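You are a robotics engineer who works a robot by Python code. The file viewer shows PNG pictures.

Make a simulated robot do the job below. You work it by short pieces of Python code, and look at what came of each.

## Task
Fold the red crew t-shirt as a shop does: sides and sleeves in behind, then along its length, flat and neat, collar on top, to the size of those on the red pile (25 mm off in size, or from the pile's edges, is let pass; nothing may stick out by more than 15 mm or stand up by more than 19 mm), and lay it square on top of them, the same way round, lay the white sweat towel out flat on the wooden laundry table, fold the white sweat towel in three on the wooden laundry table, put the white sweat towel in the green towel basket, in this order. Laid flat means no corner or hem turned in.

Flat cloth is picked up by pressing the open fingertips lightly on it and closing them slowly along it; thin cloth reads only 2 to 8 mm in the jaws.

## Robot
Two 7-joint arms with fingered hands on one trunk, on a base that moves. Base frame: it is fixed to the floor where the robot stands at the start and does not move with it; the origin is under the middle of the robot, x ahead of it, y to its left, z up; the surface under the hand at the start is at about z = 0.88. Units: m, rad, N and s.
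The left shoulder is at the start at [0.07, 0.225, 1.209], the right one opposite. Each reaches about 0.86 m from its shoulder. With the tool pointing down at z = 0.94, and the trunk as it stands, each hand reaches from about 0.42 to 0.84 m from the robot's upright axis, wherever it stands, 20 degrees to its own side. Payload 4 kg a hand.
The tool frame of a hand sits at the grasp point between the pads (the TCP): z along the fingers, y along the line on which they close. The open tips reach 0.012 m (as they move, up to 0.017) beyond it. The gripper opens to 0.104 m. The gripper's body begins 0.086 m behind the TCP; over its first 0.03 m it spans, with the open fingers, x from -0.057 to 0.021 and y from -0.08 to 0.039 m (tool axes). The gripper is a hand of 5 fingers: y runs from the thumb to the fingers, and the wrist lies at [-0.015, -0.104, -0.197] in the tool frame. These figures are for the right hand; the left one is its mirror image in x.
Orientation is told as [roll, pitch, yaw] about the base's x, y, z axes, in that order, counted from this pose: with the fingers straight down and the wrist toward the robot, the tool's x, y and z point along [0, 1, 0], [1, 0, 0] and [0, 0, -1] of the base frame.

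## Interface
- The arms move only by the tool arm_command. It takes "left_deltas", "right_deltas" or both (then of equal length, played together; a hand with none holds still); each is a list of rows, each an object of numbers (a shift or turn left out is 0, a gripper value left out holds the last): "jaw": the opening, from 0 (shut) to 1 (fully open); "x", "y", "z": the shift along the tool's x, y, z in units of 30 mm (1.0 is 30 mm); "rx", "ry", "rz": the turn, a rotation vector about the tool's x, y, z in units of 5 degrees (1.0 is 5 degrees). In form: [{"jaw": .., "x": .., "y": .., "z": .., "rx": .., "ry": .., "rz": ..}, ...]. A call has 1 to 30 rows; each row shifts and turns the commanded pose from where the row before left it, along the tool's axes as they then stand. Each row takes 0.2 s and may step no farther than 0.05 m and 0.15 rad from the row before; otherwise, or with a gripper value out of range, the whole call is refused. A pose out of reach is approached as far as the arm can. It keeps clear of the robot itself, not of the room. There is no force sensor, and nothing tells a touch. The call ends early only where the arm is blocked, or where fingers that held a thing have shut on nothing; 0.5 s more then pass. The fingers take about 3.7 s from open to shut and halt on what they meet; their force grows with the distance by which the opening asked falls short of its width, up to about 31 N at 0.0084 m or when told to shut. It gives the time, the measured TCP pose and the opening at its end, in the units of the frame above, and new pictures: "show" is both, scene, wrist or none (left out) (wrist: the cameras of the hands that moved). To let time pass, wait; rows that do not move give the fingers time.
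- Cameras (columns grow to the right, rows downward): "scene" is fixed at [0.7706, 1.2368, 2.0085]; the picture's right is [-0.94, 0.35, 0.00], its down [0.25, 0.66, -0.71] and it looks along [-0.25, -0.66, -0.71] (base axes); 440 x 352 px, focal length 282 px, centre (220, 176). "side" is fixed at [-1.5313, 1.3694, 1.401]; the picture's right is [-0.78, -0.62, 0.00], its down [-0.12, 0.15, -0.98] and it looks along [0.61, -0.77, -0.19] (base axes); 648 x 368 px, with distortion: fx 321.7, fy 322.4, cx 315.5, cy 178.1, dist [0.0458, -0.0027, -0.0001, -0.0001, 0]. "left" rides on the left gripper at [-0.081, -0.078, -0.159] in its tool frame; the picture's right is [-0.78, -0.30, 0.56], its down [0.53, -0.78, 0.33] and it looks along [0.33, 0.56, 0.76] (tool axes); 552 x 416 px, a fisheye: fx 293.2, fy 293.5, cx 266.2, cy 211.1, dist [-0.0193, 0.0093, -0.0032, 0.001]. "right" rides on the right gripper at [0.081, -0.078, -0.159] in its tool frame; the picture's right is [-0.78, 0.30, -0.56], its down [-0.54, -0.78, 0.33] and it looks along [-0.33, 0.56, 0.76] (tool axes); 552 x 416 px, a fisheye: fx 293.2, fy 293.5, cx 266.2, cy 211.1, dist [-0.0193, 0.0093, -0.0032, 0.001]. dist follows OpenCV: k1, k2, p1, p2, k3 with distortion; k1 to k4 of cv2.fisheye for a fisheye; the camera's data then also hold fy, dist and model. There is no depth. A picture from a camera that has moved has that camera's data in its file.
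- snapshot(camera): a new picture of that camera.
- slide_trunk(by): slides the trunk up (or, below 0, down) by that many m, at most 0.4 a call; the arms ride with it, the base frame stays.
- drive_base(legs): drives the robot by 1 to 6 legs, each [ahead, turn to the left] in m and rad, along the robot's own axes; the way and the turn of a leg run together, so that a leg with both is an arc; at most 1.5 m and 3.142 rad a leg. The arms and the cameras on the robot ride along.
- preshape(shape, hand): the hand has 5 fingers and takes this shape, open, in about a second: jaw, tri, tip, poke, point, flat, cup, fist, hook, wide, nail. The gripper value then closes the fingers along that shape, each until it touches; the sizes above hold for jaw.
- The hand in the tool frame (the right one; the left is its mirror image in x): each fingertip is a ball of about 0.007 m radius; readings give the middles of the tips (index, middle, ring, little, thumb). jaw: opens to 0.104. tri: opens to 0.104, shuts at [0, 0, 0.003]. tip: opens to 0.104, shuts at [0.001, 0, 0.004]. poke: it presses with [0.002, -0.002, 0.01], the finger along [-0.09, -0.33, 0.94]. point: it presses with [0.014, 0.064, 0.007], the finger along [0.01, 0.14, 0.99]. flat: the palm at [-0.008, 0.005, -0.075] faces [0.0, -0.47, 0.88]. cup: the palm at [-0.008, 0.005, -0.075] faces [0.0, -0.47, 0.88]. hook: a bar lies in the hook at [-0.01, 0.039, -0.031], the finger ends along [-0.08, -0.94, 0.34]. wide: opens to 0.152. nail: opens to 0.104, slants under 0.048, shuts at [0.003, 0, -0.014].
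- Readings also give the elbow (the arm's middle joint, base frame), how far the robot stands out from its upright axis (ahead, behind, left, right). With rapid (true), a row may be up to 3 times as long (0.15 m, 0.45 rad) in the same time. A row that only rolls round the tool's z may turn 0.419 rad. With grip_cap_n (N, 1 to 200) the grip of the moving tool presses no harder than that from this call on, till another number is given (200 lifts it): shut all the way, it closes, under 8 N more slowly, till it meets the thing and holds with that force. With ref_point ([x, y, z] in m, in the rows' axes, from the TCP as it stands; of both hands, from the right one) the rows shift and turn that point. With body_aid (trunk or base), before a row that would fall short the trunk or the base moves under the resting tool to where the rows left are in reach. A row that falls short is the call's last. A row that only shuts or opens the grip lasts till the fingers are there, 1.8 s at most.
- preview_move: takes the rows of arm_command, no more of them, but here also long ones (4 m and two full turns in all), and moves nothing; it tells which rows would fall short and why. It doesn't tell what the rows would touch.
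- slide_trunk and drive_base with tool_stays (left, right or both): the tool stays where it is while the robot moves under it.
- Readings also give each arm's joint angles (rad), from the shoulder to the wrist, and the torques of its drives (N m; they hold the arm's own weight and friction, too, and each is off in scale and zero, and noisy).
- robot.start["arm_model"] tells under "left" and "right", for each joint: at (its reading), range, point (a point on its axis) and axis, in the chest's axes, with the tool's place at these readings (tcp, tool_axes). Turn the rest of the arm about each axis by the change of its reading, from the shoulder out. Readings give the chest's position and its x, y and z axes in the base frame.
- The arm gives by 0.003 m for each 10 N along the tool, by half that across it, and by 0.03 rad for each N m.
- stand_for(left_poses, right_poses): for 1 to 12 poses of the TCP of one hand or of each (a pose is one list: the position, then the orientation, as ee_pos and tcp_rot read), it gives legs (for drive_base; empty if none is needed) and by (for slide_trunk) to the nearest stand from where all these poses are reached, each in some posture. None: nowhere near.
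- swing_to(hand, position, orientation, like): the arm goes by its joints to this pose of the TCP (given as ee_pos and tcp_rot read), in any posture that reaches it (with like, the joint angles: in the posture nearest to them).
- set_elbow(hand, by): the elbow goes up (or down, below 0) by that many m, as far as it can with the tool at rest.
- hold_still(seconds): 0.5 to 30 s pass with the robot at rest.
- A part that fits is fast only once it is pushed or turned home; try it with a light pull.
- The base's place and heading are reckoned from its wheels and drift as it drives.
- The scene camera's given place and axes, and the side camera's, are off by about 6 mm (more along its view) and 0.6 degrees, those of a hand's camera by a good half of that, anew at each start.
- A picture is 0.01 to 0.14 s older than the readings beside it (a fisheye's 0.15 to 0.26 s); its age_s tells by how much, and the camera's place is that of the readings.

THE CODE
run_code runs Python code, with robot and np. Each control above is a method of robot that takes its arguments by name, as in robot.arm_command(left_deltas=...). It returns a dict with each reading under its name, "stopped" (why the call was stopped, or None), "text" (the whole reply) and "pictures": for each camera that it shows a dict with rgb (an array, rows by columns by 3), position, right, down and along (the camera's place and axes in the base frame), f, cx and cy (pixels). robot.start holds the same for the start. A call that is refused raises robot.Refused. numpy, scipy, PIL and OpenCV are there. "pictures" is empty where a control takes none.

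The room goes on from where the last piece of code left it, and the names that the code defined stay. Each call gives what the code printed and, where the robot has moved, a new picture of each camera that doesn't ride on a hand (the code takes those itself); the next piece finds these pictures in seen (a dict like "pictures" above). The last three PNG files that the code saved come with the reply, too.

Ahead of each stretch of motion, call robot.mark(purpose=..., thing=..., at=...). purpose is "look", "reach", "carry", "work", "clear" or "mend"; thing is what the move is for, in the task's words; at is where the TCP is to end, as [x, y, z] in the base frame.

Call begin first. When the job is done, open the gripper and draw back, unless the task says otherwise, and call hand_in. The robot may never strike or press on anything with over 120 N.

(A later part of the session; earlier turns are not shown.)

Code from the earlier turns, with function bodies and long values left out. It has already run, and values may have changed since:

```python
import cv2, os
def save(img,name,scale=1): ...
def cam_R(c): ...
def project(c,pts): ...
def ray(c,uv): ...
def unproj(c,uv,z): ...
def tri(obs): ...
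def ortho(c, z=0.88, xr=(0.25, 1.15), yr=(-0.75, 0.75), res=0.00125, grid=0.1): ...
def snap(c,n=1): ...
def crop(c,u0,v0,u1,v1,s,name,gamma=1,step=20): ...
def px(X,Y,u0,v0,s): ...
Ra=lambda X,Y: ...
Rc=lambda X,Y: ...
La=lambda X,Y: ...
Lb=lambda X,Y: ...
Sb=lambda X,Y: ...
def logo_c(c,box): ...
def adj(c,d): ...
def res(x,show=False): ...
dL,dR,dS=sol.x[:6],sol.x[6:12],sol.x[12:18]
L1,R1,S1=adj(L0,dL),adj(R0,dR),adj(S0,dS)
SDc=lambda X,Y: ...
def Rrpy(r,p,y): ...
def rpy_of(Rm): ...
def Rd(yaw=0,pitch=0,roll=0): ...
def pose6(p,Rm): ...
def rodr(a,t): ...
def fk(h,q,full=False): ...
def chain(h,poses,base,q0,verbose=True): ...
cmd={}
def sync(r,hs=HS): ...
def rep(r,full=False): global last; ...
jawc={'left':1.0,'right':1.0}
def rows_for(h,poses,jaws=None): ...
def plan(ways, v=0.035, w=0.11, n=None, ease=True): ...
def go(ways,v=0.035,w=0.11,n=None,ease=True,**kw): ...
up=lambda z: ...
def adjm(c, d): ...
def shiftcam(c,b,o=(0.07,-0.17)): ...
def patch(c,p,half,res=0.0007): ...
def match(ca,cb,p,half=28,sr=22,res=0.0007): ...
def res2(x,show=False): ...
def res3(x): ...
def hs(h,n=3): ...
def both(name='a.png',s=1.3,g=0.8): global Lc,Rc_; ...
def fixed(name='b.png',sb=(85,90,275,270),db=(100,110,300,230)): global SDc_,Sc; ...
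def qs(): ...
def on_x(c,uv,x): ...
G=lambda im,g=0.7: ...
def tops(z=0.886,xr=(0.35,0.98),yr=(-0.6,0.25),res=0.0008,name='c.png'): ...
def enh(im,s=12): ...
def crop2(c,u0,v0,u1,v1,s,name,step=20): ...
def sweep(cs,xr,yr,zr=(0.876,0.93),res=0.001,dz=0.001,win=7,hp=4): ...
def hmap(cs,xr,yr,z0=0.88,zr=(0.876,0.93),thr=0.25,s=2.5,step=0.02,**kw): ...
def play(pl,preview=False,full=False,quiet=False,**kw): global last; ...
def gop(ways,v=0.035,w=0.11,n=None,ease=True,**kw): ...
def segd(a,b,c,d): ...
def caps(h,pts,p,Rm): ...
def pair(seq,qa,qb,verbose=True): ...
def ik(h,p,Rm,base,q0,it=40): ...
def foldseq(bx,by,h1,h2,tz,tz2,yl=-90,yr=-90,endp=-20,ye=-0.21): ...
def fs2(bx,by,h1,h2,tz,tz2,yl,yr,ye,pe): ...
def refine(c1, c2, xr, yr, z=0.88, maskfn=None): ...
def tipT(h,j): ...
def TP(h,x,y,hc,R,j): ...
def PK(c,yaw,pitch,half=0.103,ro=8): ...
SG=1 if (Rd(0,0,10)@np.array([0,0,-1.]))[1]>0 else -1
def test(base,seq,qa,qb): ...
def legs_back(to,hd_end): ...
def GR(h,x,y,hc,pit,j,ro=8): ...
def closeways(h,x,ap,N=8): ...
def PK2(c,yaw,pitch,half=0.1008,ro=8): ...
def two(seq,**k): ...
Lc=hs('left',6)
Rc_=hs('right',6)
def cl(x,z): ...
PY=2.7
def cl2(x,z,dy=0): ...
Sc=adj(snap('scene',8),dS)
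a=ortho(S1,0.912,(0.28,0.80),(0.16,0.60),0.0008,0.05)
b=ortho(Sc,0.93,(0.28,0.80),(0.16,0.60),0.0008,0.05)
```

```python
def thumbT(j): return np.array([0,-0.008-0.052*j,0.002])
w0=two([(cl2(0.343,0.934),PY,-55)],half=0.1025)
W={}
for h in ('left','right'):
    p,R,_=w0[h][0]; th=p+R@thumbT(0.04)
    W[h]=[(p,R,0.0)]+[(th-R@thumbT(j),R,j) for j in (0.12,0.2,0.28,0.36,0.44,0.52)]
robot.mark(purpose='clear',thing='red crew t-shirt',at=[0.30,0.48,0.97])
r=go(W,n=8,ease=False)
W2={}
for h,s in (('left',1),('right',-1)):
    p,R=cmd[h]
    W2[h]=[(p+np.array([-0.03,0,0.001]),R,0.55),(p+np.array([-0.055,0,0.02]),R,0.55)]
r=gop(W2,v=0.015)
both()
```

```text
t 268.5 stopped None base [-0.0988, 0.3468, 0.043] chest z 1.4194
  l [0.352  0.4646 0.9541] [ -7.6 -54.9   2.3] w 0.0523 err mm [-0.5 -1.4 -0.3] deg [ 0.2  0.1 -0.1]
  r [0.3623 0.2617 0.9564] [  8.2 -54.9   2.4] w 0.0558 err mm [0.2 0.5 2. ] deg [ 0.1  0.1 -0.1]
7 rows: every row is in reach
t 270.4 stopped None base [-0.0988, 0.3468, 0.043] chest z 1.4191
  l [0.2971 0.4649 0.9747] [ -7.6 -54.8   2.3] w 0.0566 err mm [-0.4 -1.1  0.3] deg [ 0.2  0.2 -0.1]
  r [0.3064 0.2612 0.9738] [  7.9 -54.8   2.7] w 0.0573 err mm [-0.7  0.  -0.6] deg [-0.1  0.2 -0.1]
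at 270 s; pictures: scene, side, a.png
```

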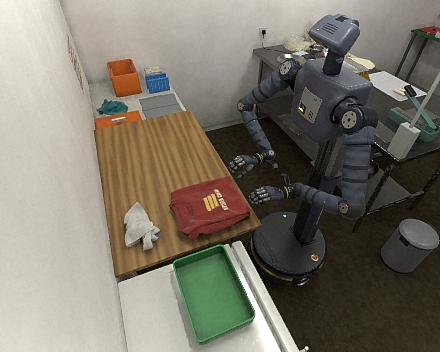

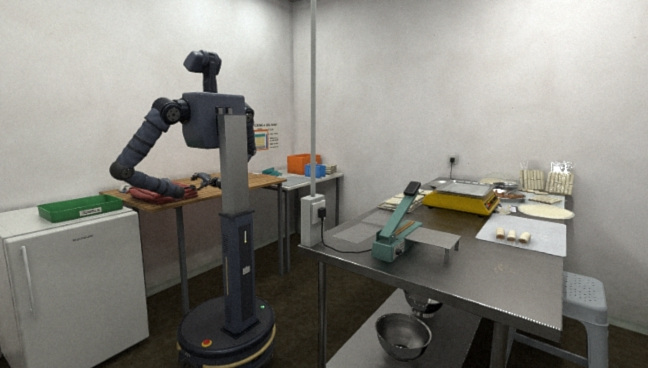

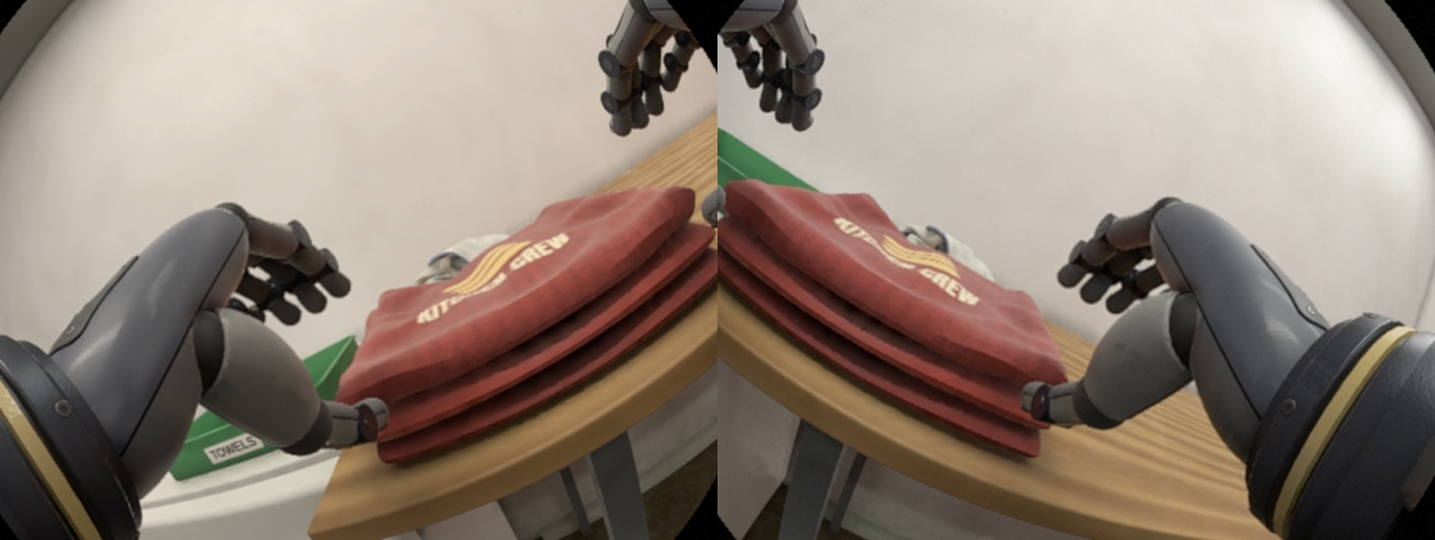

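```python
Llow=hs('left',8); Rlow=hs('right',8)
def persp(c,look,upv=(0,0,1),f=900,W=1300,H=520):
    z=np.array(look,float)-c['position']; z/=np.linalg.norm(z); x=np.cross(z,upv); x/=np.linalg.norm(x); y=np.cross(z,x)
    U,V=np.meshgrid(np.arange(W)-W/2,np.arange(H)-H/2)
    P=c['position']+(U[...,None]*x+V[...,None]*y)/f+z
    uv=project(c,P.reshape(-1,3)); uv=np.array(uv[0] if isinstance(uv,tuple) else uv).reshape(H,W,-1).astype(np.float32)
    im=cv2.remap(np.clip(c['rgb'],0,255).astype(np.uint8),uv[...,0],uv[...,1],cv2.INTER_CUBIC)
    def pj(p):
        d=np.array(p)-c['position']; return (int(W/2+f*d@x/(d@z)),int(H/2+f*d@y/(d@z)))
    return im,pj
a,pa=persp(Llow,(0.45,0.375,0.92),f=750); b,pb=persp(Rlow,(0.45,0.365,0.92),f=750)
save(G(np.concatenate([a,b],0),0.8) if G.__code__.co_argcount>1 else G(np.concatenate([a,b],0)),'a.png')
print(Llow['position'],Rlow['position'])
```

```text
[0.12163138 0.3967611  1.00605776] [0.11700262 0.31029035 1.00276702]
at 270 s; pictures: a.png
```

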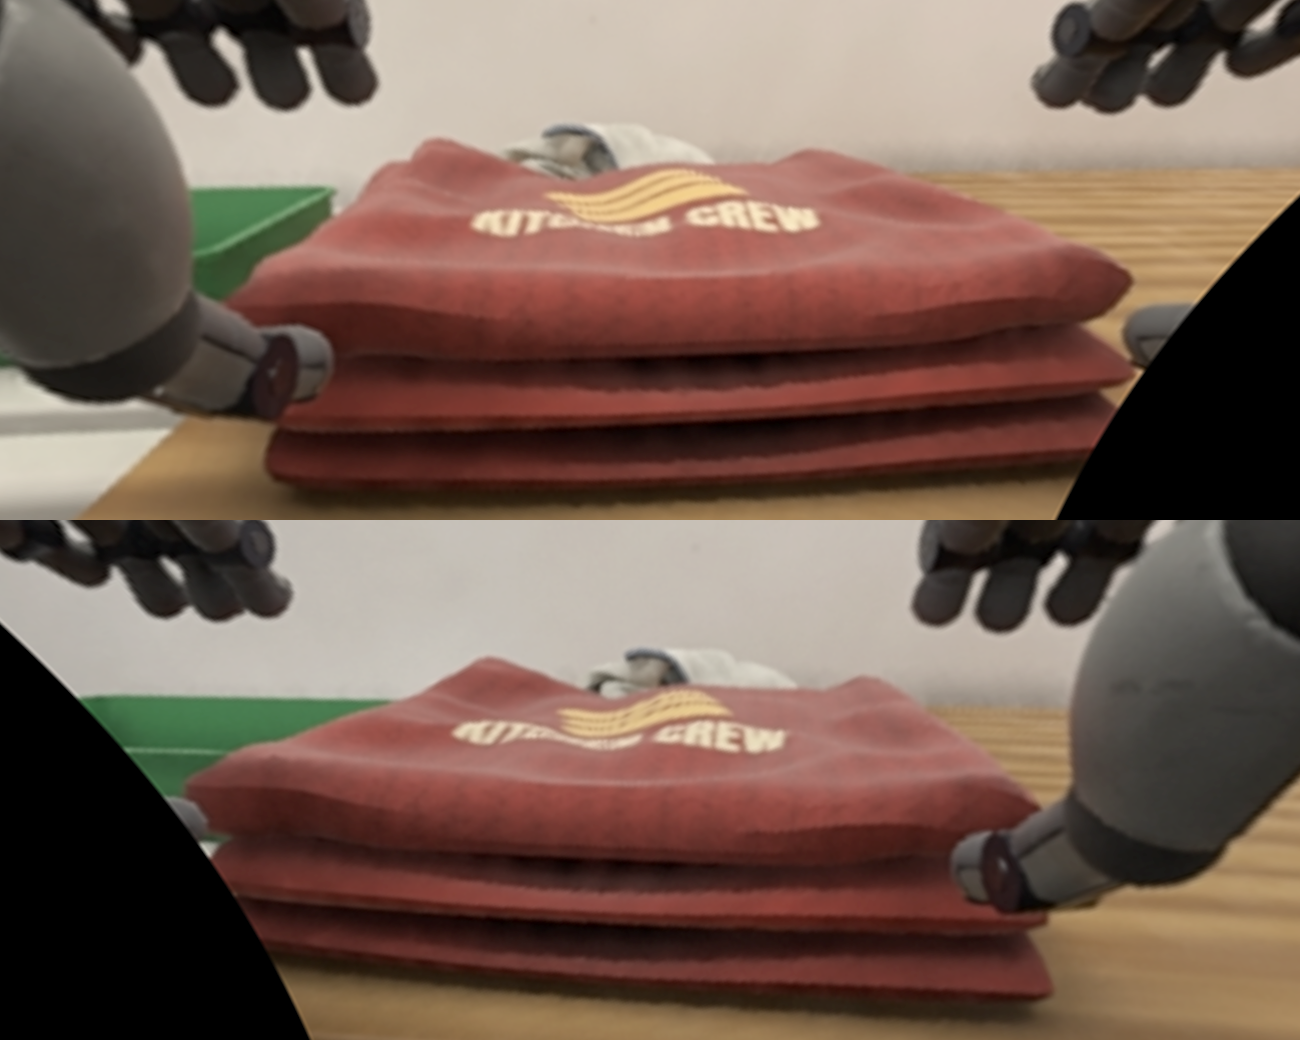

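```python
W={'left':[(np.array([0.33,0.475,1.04]),Rd(-5,-40,SG*5),0.5),(np.array([0.50,0.51,1.075]),Rd(-35,-10,0),0.45),(np.array([0.625,0.535,1.085]),Rd(-60,5,0),0.4)],
   'right':[(np.array([0.34,0.25,1.04]),Rd(8,-40,-SG*5),0.5),(np.array([0.51,0.23,1.075]),Rd(38,-10,0),0.45),(np.array([0.635,0.225,1.085]),Rd(63,5,0),0.4)]}
robot.mark(purpose='reach',thing='red crew t-shirt',at=[0.625,0.535,1.085])
r=gop(W,w=0.13,full=True)
both()
```

```text
14 rows: left hand would fall short: row 14 (row 14: the arm is stretched; short by 0.006 m and 0.017 rad; the last pose is in reach with the trunk moved by -0.05 m; with body_aid the robot looks for a place from which the rows are in reach)
Traceback (most recent call last):
  File "code101", line 5, in <module>
    r=gop(W,w=0.13,full=True)
  File "code49", line 21, in gop
    if 'every row is in reach' not in pr['text']: raise RuntimeError('preview failed')
                                                  ^^^^^^^^^^^^^^^^^^^^^^^^^^^^^^^^^^^^
RuntimeError: preview failed
at 270 s; pictures: scene, side
```

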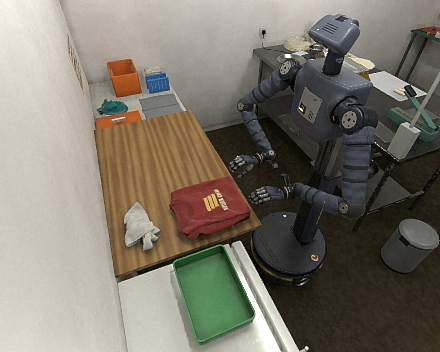

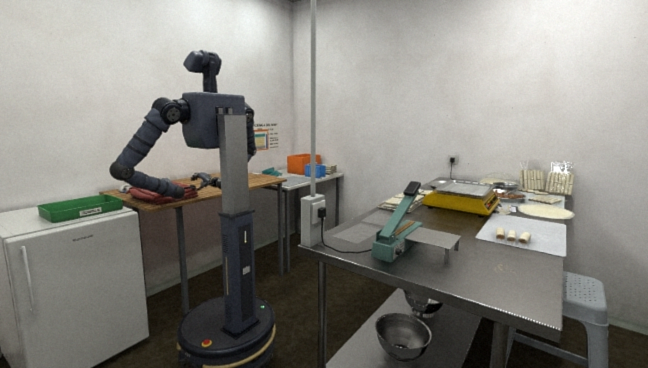

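```python
W={'left':[(np.array([0.33,0.475,1.05]),Rd(-5,-40,SG*5),0.5),(np.array([0.45,0.51,1.15]),Rd(-35,-10,0),0.45),(np.array([0.535,0.531,1.205]),Rd(-60,5,0),0.4)],
   'right':[(np.array([0.34,0.25,1.05]),Rd(8,-40,-SG*5),0.5),(np.array([0.46,0.23,1.15]),Rd(38,-10,0),0.45),(np.array([0.545,0.221,1.205]),Rd(63,5,0),0.4)]}
r=gop(W,w=0.13)
r=robot.drive_base(legs=[[0.09,0]]); sync(r); rep(r,False)
r=robot.slide_trunk(by=-0.12); sync(r); rep(r,True)
both(); fixed(sb=(140,130,300,270),db=(110,130,250,230))
```

```text
14 rows: every row is in reach
t 273.9 stopped None base [-0.0988, 0.3468, 0.043] chest z 1.4192
  l [0.5351 0.5293 1.2054] [  0.1   5.1 -60.2] w 0.0417 err mm [ 0.1 -1.7  0.4] deg [ 0.1 -0.  -0.2]
  r [0.5444 0.2207 1.2051] [-0.1  5.1 62.8] w 0.0406 err mm [-0.6 -0.3  0.1] deg [-0.1 -0.1 -0.2]
t 275.7 stopped None base [-0.0138, 0.3481, 0.042] chest z 1.4192
  l [0.6212 0.5335 1.2063] [  0.3   5.  -60. ] w 0.0421 err mm [0. 0. 0.] deg [0. 0. 0.]
  r [0.6313 0.2245 1.2058] [-0.3  5.  62.7] w 0.0406 err mm [0. 0. 0.] deg [0. 0. 0.]
t 277.7 stopped None base [-0.0135, 0.3482, 0.042] chest z 1.2998
  l [0.6237 0.5337 1.0851] [  0.1   5.1 -60. ] w 0.0421 err mm [0. 0. 0.] deg [0. 0. 0.]
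     q [1.611, 0.618, -1.67, 1.232, 1.915, -1.023, -0.571] tq [15.48, 0.16, 7.96, -1.23, 0.37, 0.66, -0.06]
     tips [[-0.0058, 0.0277, 0.0036], [0.0117, 0.0279, 0.0043], [0.0276, 0.0293, 0.0001], [0.0434, 0.0313, -0.0114], [-0.0003, -0.0295, 0.0027]]
  r [0.6339 0.2245 1.085 ] [-0.2  5.  62.7] w 0.0406 err mm [0. 0. 0.] deg [0. 0. 0.]
     q [1.791, 0.592, -1.991, 1.269, 2.142, -0.857, -0.586] tq [18.67, -2.68, 7.94, -1.95, 0.18, 0.66, -0.06]
     tips [[0.0062, 0.0279, 0.0043], [-0.0106, 0.0279, 0.0038], [-0.0276, 0.0289, 0.0], [-0.0428, 0.031, -0.0127], [0.0001, -0.0288, 0.0042]]
at 278 s; pictures: scene, side, a.png, b.png
```

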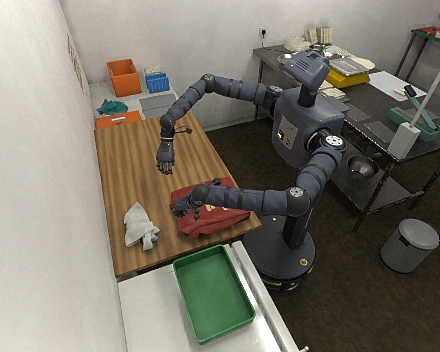

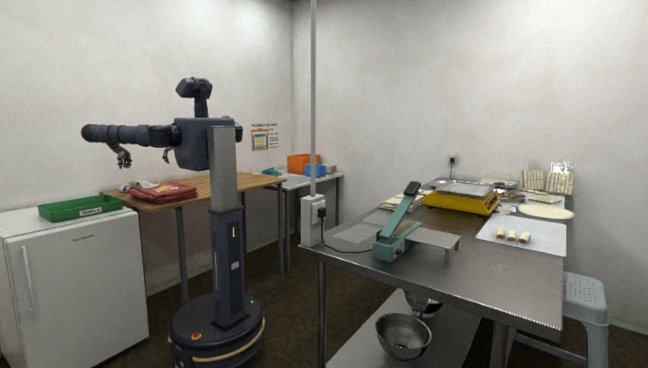

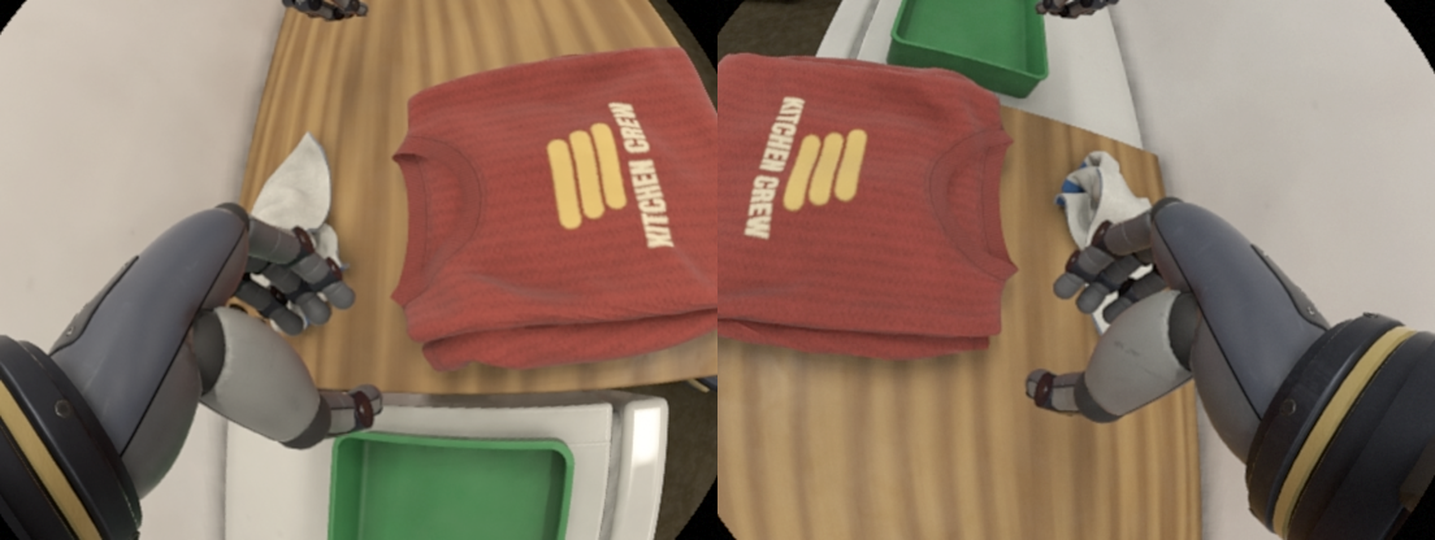

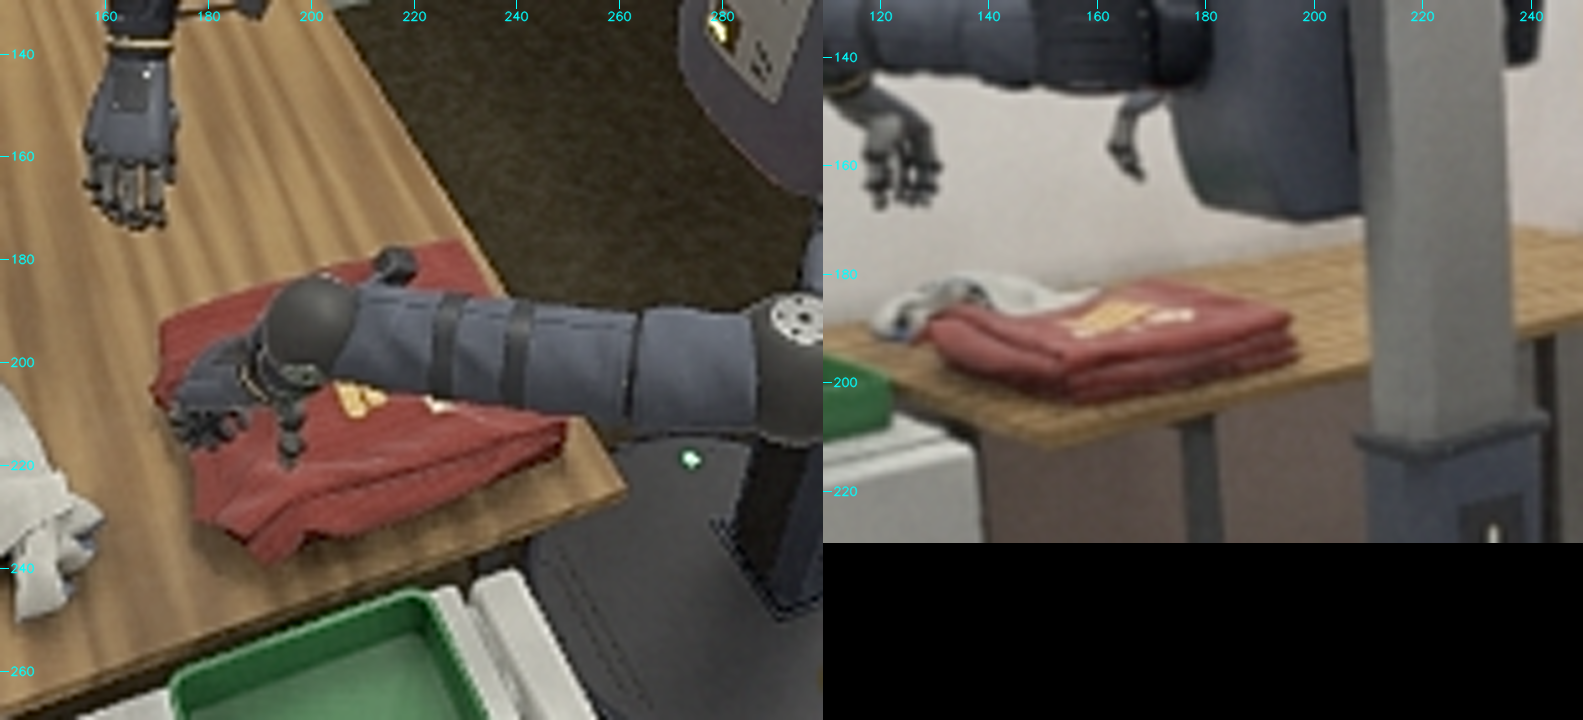

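```python
Lc=hs('left',8); Rc_=hs('right',8)
Rr=refine(Lc,Rc_,(0.36,0.95),(-0.1,0.56))
save(hmap([Lc,Rr],(0.30,0.72),(0.19,0.57),z0=0.912,zr=(0.90,0.98)),'a.png')
XR,YR=(0.28,0.75),(0.18,0.58)
a=ortho(Lc,0.925,XR,YR,0.0006,0.05); b=ortho(Rr,0.925,XR,YR,0.0006,0.05)
pile=np.array([(0.33,0.226),(0.322,0.501),(0.648,0.516),(0.678,0.451),(0.69,0.305),(0.665,0.242)])
def drawp(im,P,XR,YR,res,col=(0,255,0)):
    q=np.stack([(YR[1]-P[:,1])/res,(XR[1]-P[:,0])/res],1).round().astype(np.int32)
    im=np.ascontiguousarray(im); cv2.polylines(im,[q],True,col,1,cv2.LINE_AA); return im
save(np.concatenate([drawp(a,pile,XR,YR,0.0006),drawp(b,pile,XR,YR,0.0006)],1),'b.png')
print(Lc['position'],Rc_['position'])
```

```text
refine 24544 [ 1.5 -0.9  5.2 -2.6  9.4  2.2]
[0.51992838 0.54663334 1.24439549] [0.53071007 0.19987277 1.25173641]
at 278 s; pictures: a.png, b.png
```

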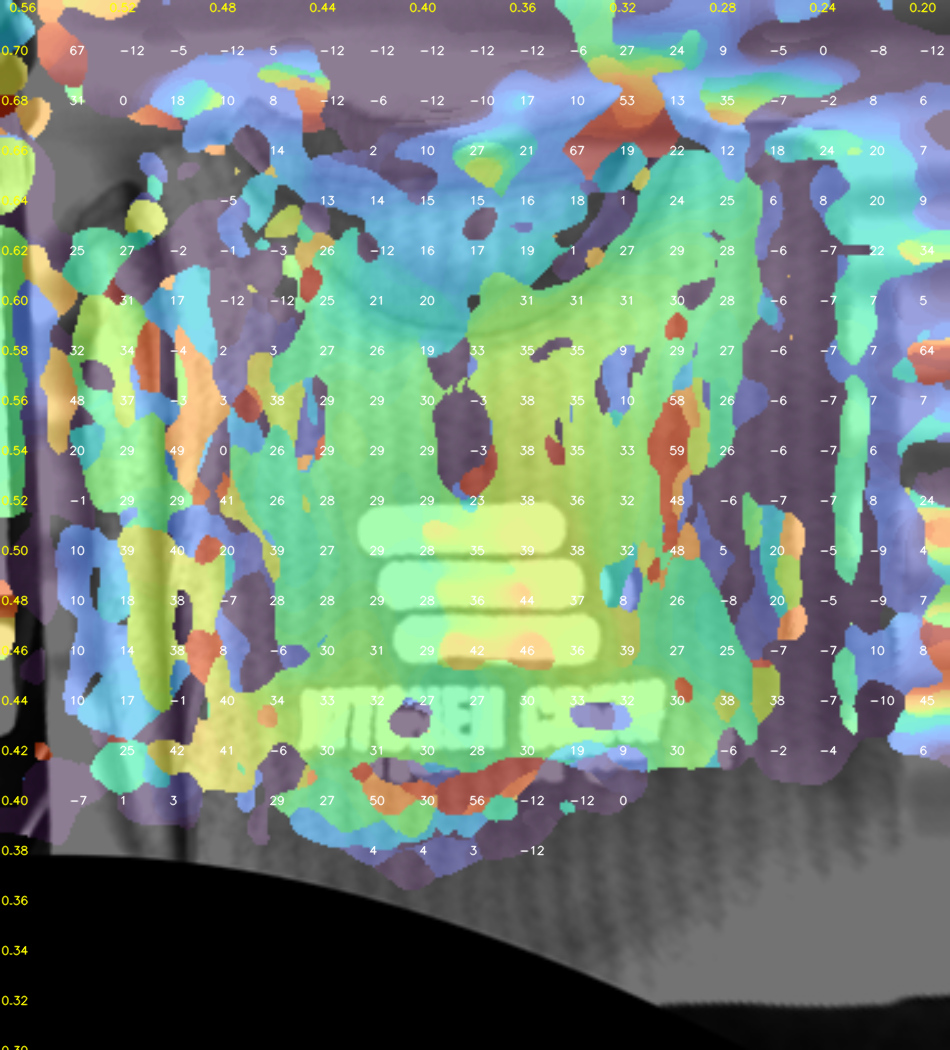

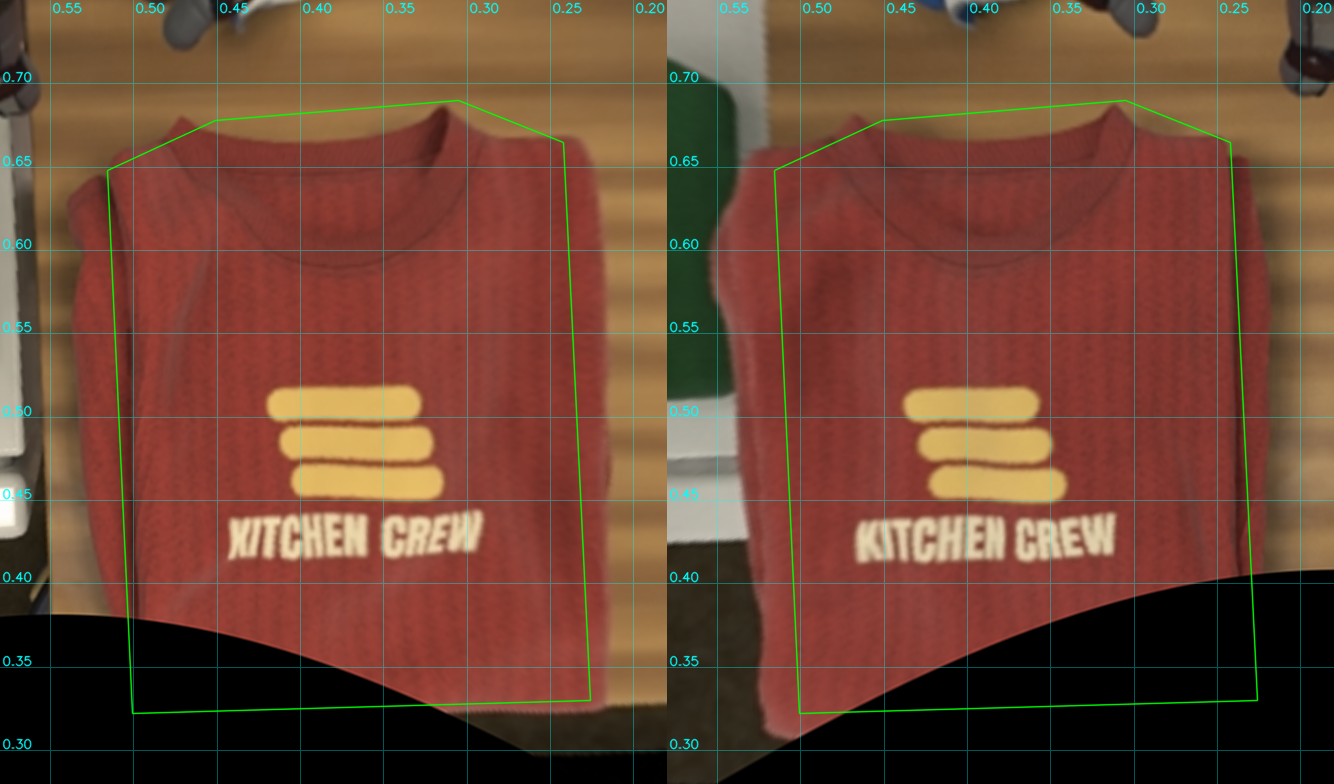

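```python
robot.mark(purpose='reach',thing='red crew t-shirt',at=[0.58,0.66,0.98])
r=robot.preshape(shape='flat',hand='left'); 
r=robot.preshape(shape='flat',hand='right'); sync(r); rep(r,True)
print(jawc, r['left_width'], r['right_width'])
both()
```

```text
t 279.5 stopped None base [-0.0135, 0.3482, 0.042] chest z 1.2998
  l [0.624  0.5338 1.0849] [  0.1   5.1 -60. ] w 0.0959 err mm [0. 0. 0.] deg [0. 0. 0.]
     q [1.609, 0.616, -1.67, 1.229, 1.915, -1.025, -0.571] tq [15.83, 0.76, 8.08, -1.05, 0.47, 0.63, -0.02]
     tips [[-0.0112, 0.0952, -0.0242], [0.011, 0.1066, -0.0191], [0.0324, 0.0982, -0.0243], [0.0553, 0.0744, -0.0362], [-0.0399, 0.0561, -0.0471]]
  r [0.6342 0.2248 1.0844] [-0.1  5.1 62.7] w 0.0959 err mm [0. 0. 0.] deg [0. 0. 0.]
     q [1.789, 0.59, -1.991, 1.267, 2.142, -0.857, -0.586] tq [18.96, -2.28, 8.2, -1.92, 0.25, 0.64, 0.01]
     tips [[0.0113, 0.0905, -0.0193], [-0.0115, 0.0989, -0.0115], [-0.0325, 0.0935, -0.0206], [-0.0537, 0.0704, -0.0304], [0.0453, 0.0532, -0.0444]]
{'left': np.float64(0.4), 'right': np.float64(0.4)} 0.0959 0.0959
at 279 s; pictures: scene, side, a.png
```

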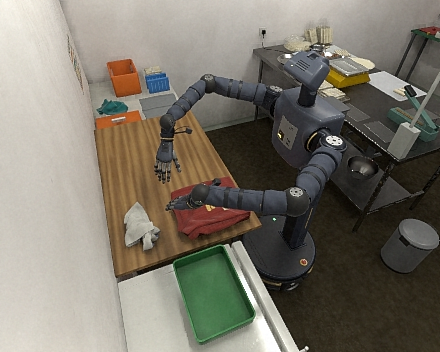

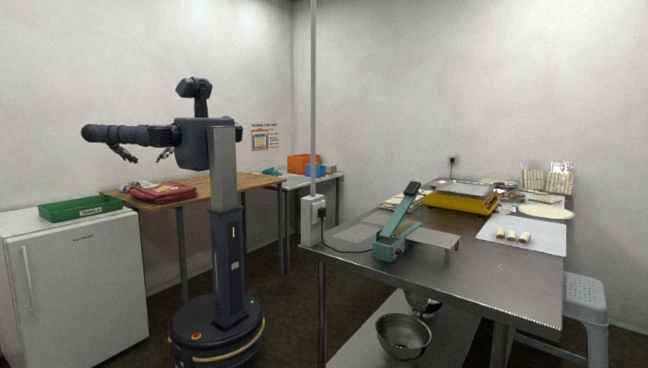

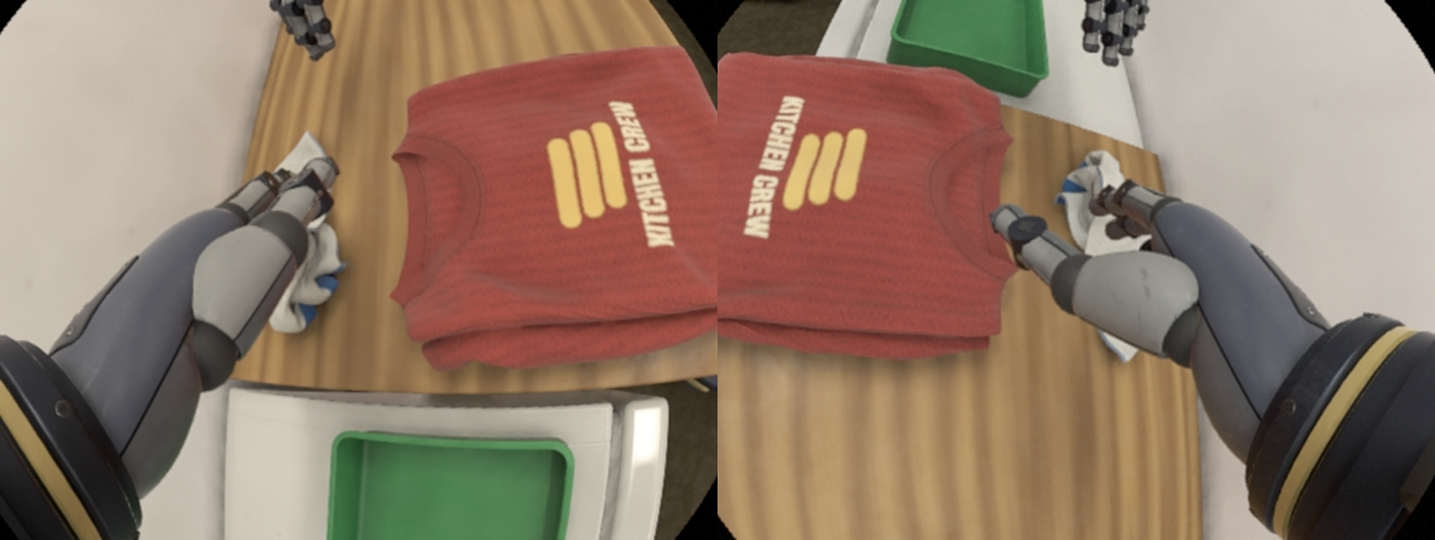

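```python
jawc['left']=1.0; jawc['right']=1.0
def FT(h): return np.array([0.011 if h=='left' else -0.011,0.1066,-0.019])
def FP(h,x,y,z,yaw,pit,roll=0):
    R=Rd(yaw,pit,roll); return (np.array([x,y,z])-R@FT(h),R,1.0)
YL,YRr=-87.3,92.7
W={'left':[FP('left',0.60,0.55,1.04,-78,-6),FP('left',0.575,0.572,0.965,YL,-12)],'right':[FP('right',0.60,0.20,1.04,80,-6),FP('right',0.585,0.183,0.965,YRr,-12)]}
robot.mark(purpose='reach',thing='red crew t-shirt',at=[float(v) for v in W['left'][-1][0]])
r=gop(W,full=True)
both(); fixed(sb=(140,130,300,270),db=(110,130,250,230))
```

```text
10 rows: every row is in reach
t 282.0 stopped None base [-0.0135, 0.3482, 0.042] chest z 1.2987
  l [0.5597 0.6714 0.9244] [ -0.1 -12.2 -87.4] w 0.0959 err mm [ 0.4 -0.3  0.1] deg [-0.2  0.1 -0.1]
     q [1.141, 0.738, -1.412, 0.787, 2.332, -1.333, -1.785] tq [14.06, 4.65, 5.74, 0.35, 1.04, -0.26, -0.08]
     tips [[-0.0112, 0.0952, -0.0242], [0.011, 0.1066, -0.0191], [0.0324, 0.0982, -0.0243], [0.0553, 0.0744, -0.0362], [-0.0399, 0.0561, -0.0471]]
  r [0.5787 0.0824 0.9241] [  0.1 -12.1  92.9] w 0.0 err mm [-0.   0.1 -0.2] deg [0.1 0.1 0.2]
     q [1.216, 0.764, -1.606, 0.836, 2.475, -1.276, -1.82] tq [17.17, 1.86, 6.4, 0.25, 0.75, -0.18, 0.05]
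     tips [[0.011, 0.0936, -0.0208], [-0.0108, 0.1061, -0.0195], [-0.0334, 0.0988, -0.0244], [-0.0554, 0.0757, -0.0358], [0.0409, 0.057, -0.0464]]
at 282 s; pictures: scene, side, a.png, b.png
```

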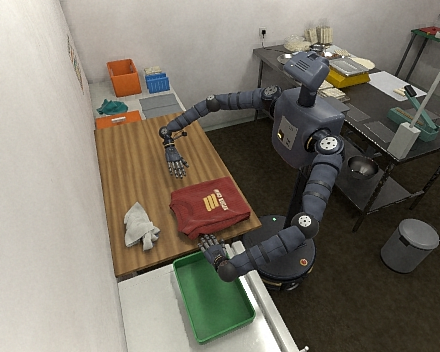

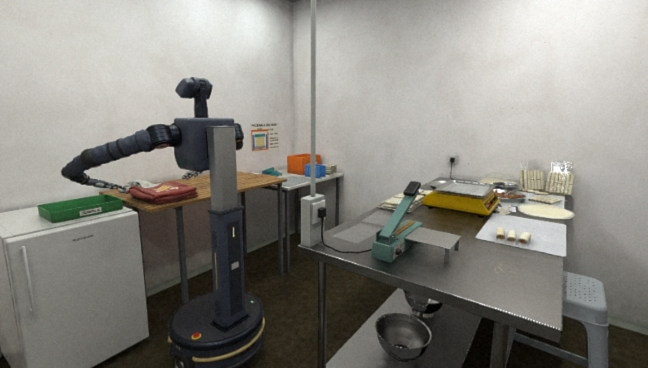

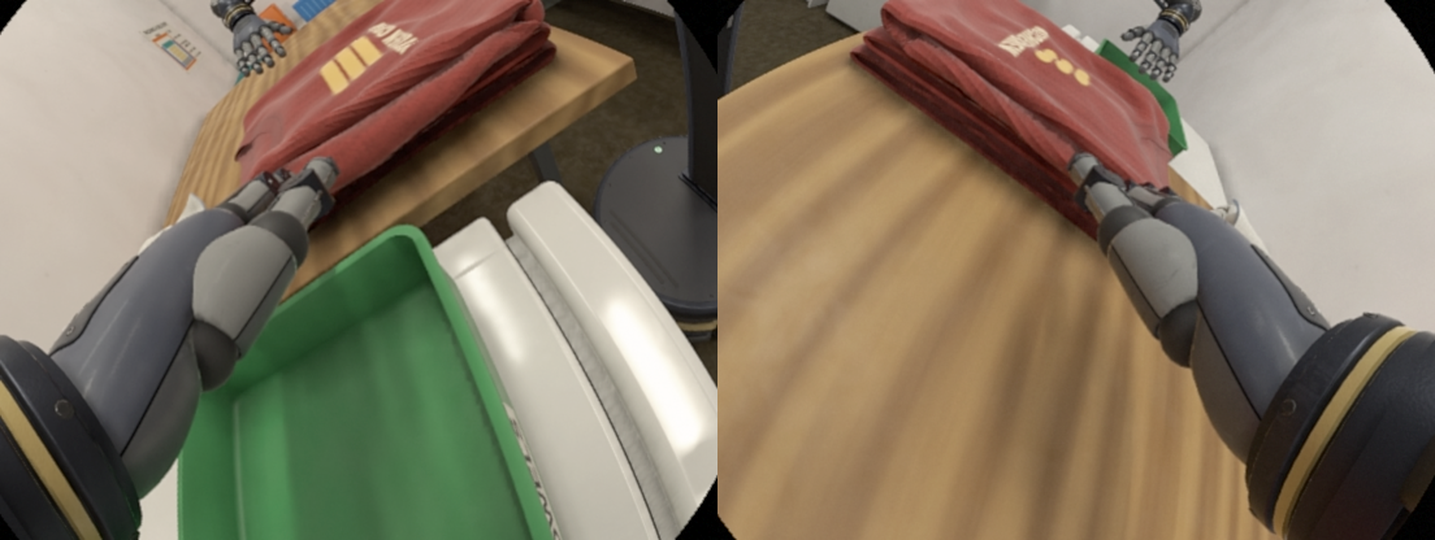

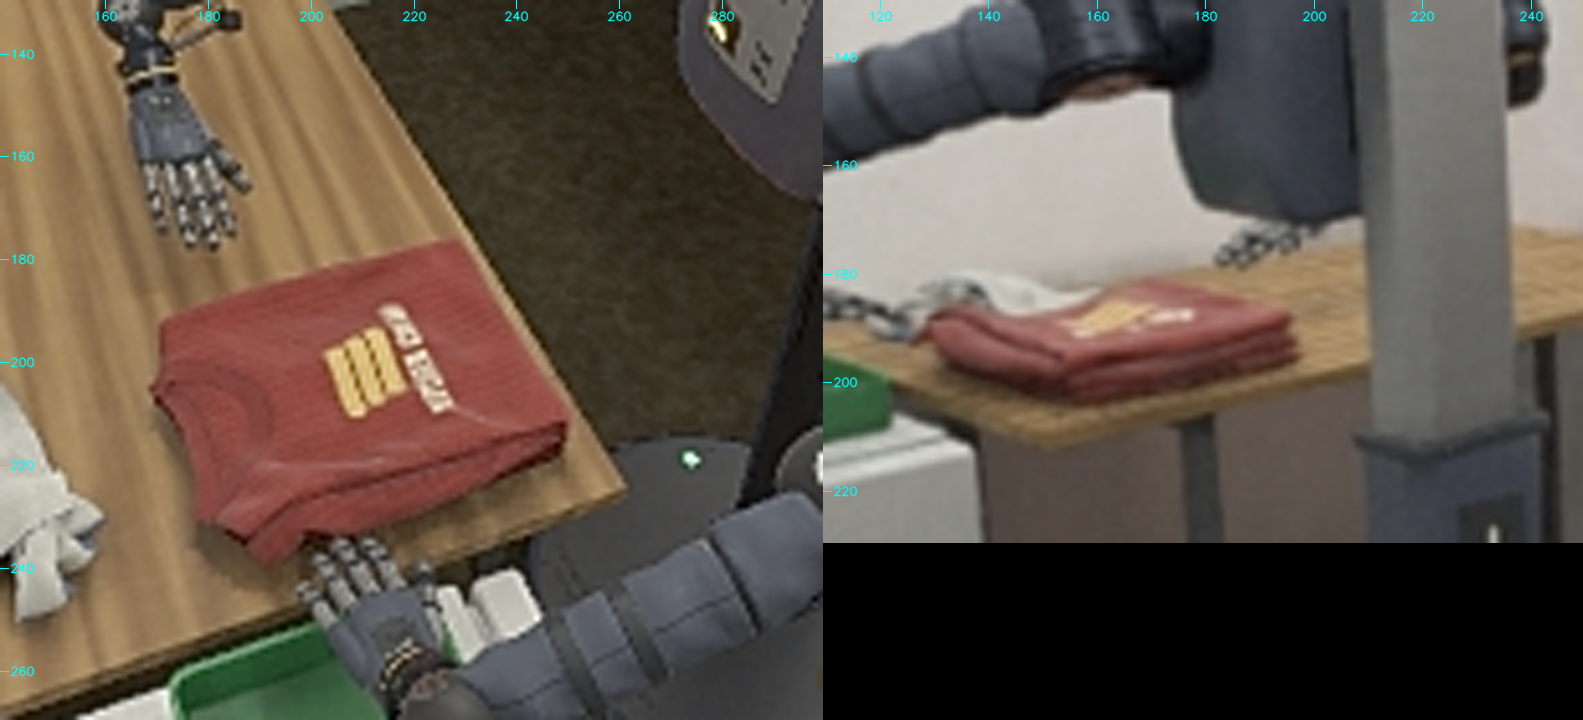

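```python
Ltop,Rtop=Lc,Rc_
Ls=hs('left',8); Rs=hs('right',8)
def elev(c,y0,xr=(0.30,0.70),zr=(0.87,0.99),res=0.0003,slope=0.047,flip=False):
    xs=np.arange(xr[0],xr[1],res); zs=np.arange(zr[1],zr[0],-res)
    if flip: xs=xs[::-1]
    X,Z=np.meshgrid(xs,zs); P=np.stack([X,y0+(X-0.5)*slope,Z],-1)
    uv=project(c,P.reshape(-1,3)); uv=np.array(uv[0] if isinstance(uv,tuple) else uv).reshape(*X.shape,-1).astype(np.float32)
    im=cv2.remap((255*(np.clip(c['rgb'],0,255)/255.)**0.7).astype(np.uint8),uv[...,0],uv[...,1],cv2.INTER_CUBIC)
    for z in np.arange(0.88,zr[1],0.02):
        i=int((zr[1]-z)/res); cv2.line(im,(0,i),(im.shape[1],i),(0,255,255),1) if False else None
        for j in range(0,im.shape[1],40): cv2.line(im,(j,i),(j+6,i),(0,255,255),1)
        cv2.putText(im,'%.2f'%z,(2,i-2),0,0.45,(255,255,0),1,cv2.LINE_AA)
    for x in np.arange(0.35,xr[1],0.05):
        j=int(np.argmin(abs(xs-x))); cv2.putText(im,'|%.2f'%x,(j,14),0,0.45,(255,255,0),1,cv2.LINE_AA)
    return im
save(np.concatenate([elev(Ls,0.512,flip=True),elev(Rs,0.236)],0),'a.png')
print(Ls['position'],Rs['position'])
```

```text
[0.47192286 0.77518429 1.0585154 ] [ 0.50537988 -0.03696679  1.06324632]
at 282 s; pictures: a.png
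```

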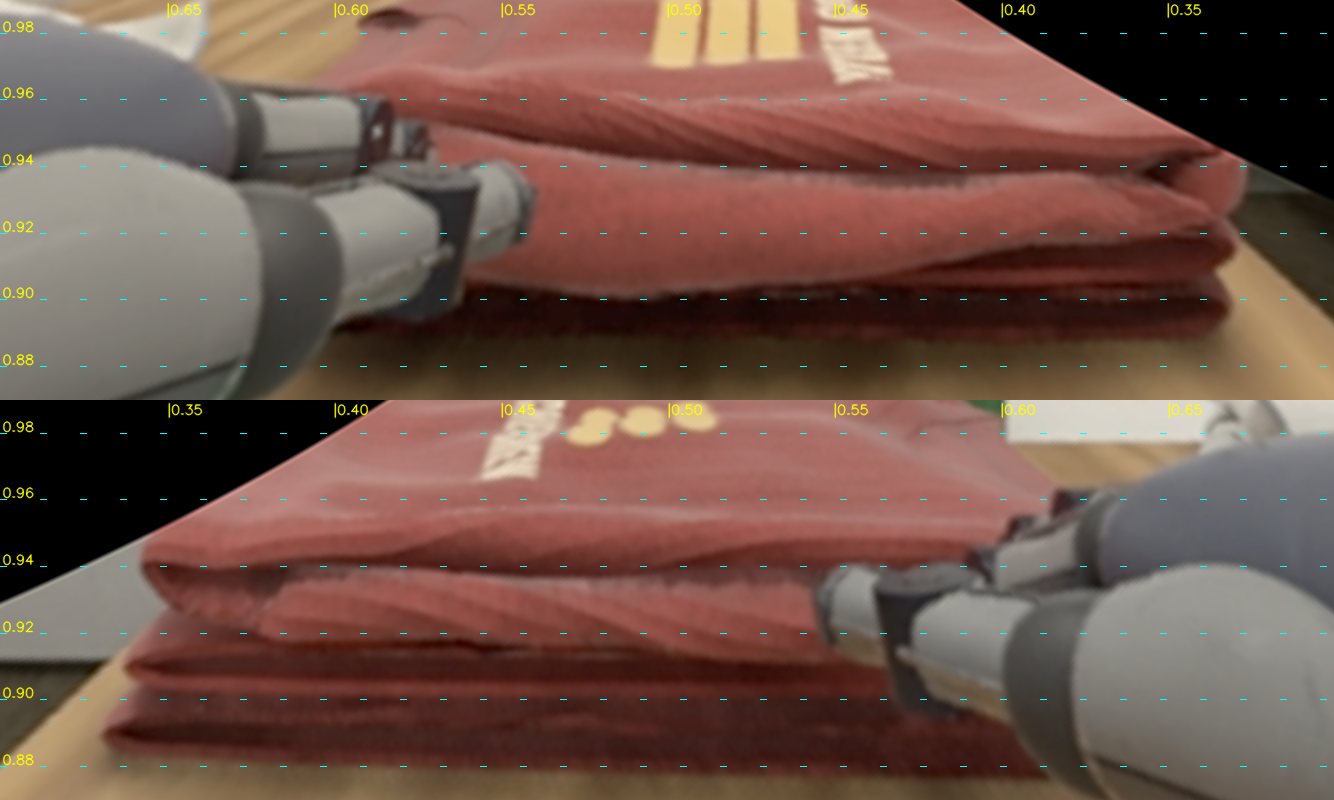

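```python
def tuck(xl,xr_,yl,yr_,zl,zr_):
    # yl/yr_: (outside, touch, edge, end)
    L=[FP('left',xl,yl[0],zl[0],YL,-12),FP('left',xl,yl[1],zl[1],YL,-12),FP('left',xl+0.001,yl[2],zl[2],YL,-12),FP('left',xl+0.002,yl[3],zl[3],YL,-12)]
    R=[FP('right',xr_,yr_[0],zr_[0],YRr,-12),FP('right',xr_,yr_[1],zr_[1],YRr,-12),FP('right',xr_-0.001,yr_[2],zr_[2],YRr,-12),FP('right',xr_-0.002,yr_[3],zr_[3],YRr,-12)]
    return {'left':L,'right':R}
W=tuck(0.592,0.595,(0.555,0.535,0.508,0.478),(0.203,0.222,0.243,0.268),(0.948,0.940,0.929,0.926),(0.942,0.934,0.927,0.925))
robot.mark(purpose='work',thing='red crew t-shirt',at=[float(v) for v in W['left'][-1][0]])
r=gop(W,v=0.010,full=True)
both(); fixed(sb=(150,160,270,260),db=(110,150,220,220))
```

```text
14 rows: every row is in reach
t 285.3 stopped None base [-0.0135, 0.3482, 0.042] chest z 1.299
  l [0.5775 0.5772 0.8859] [  0.  -12.4 -87.4] w 0.0 err mm [-0.8 -0.5  0.6] deg [-0.4 -0.  -0.1]
     q [1.098, 0.572, -1.429, 0.777, 2.307, -1.178, -1.724] tq [14.0, 2.91, 5.57, 1.59, 0.97, -0.23, -0.05]
     tips [[-0.0121, 0.0964, -0.0245], [0.0113, 0.107, -0.02], [0.0324, 0.0982, -0.0243], [0.0553, 0.0744, -0.0362], [-0.0399, 0.0561, -0.0471]]
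  r [0.5864 0.167  0.8854] [  0.  -12.5  92.8] w 0.0959 err mm [-0.3 -0.3  1.1] deg [0.5 0.  0.1]
     q [1.141, 0.613, -1.564, 0.82, 2.424, -1.143, -1.765] tq [16.12, 1.42, 5.24, 0.93, 0.43, -0.08, 0.1]
     tips [[0.0118, 0.0954, -0.0267], [-0.0117, 0.1071, -0.0207], [-0.0334, 0.0988, -0.0244], [-0.0554, 0.0757, -0.0358], [0.0409, 0.057, -0.0464]]
at 286 s; pictures: scene, side, a.png, b.png
```

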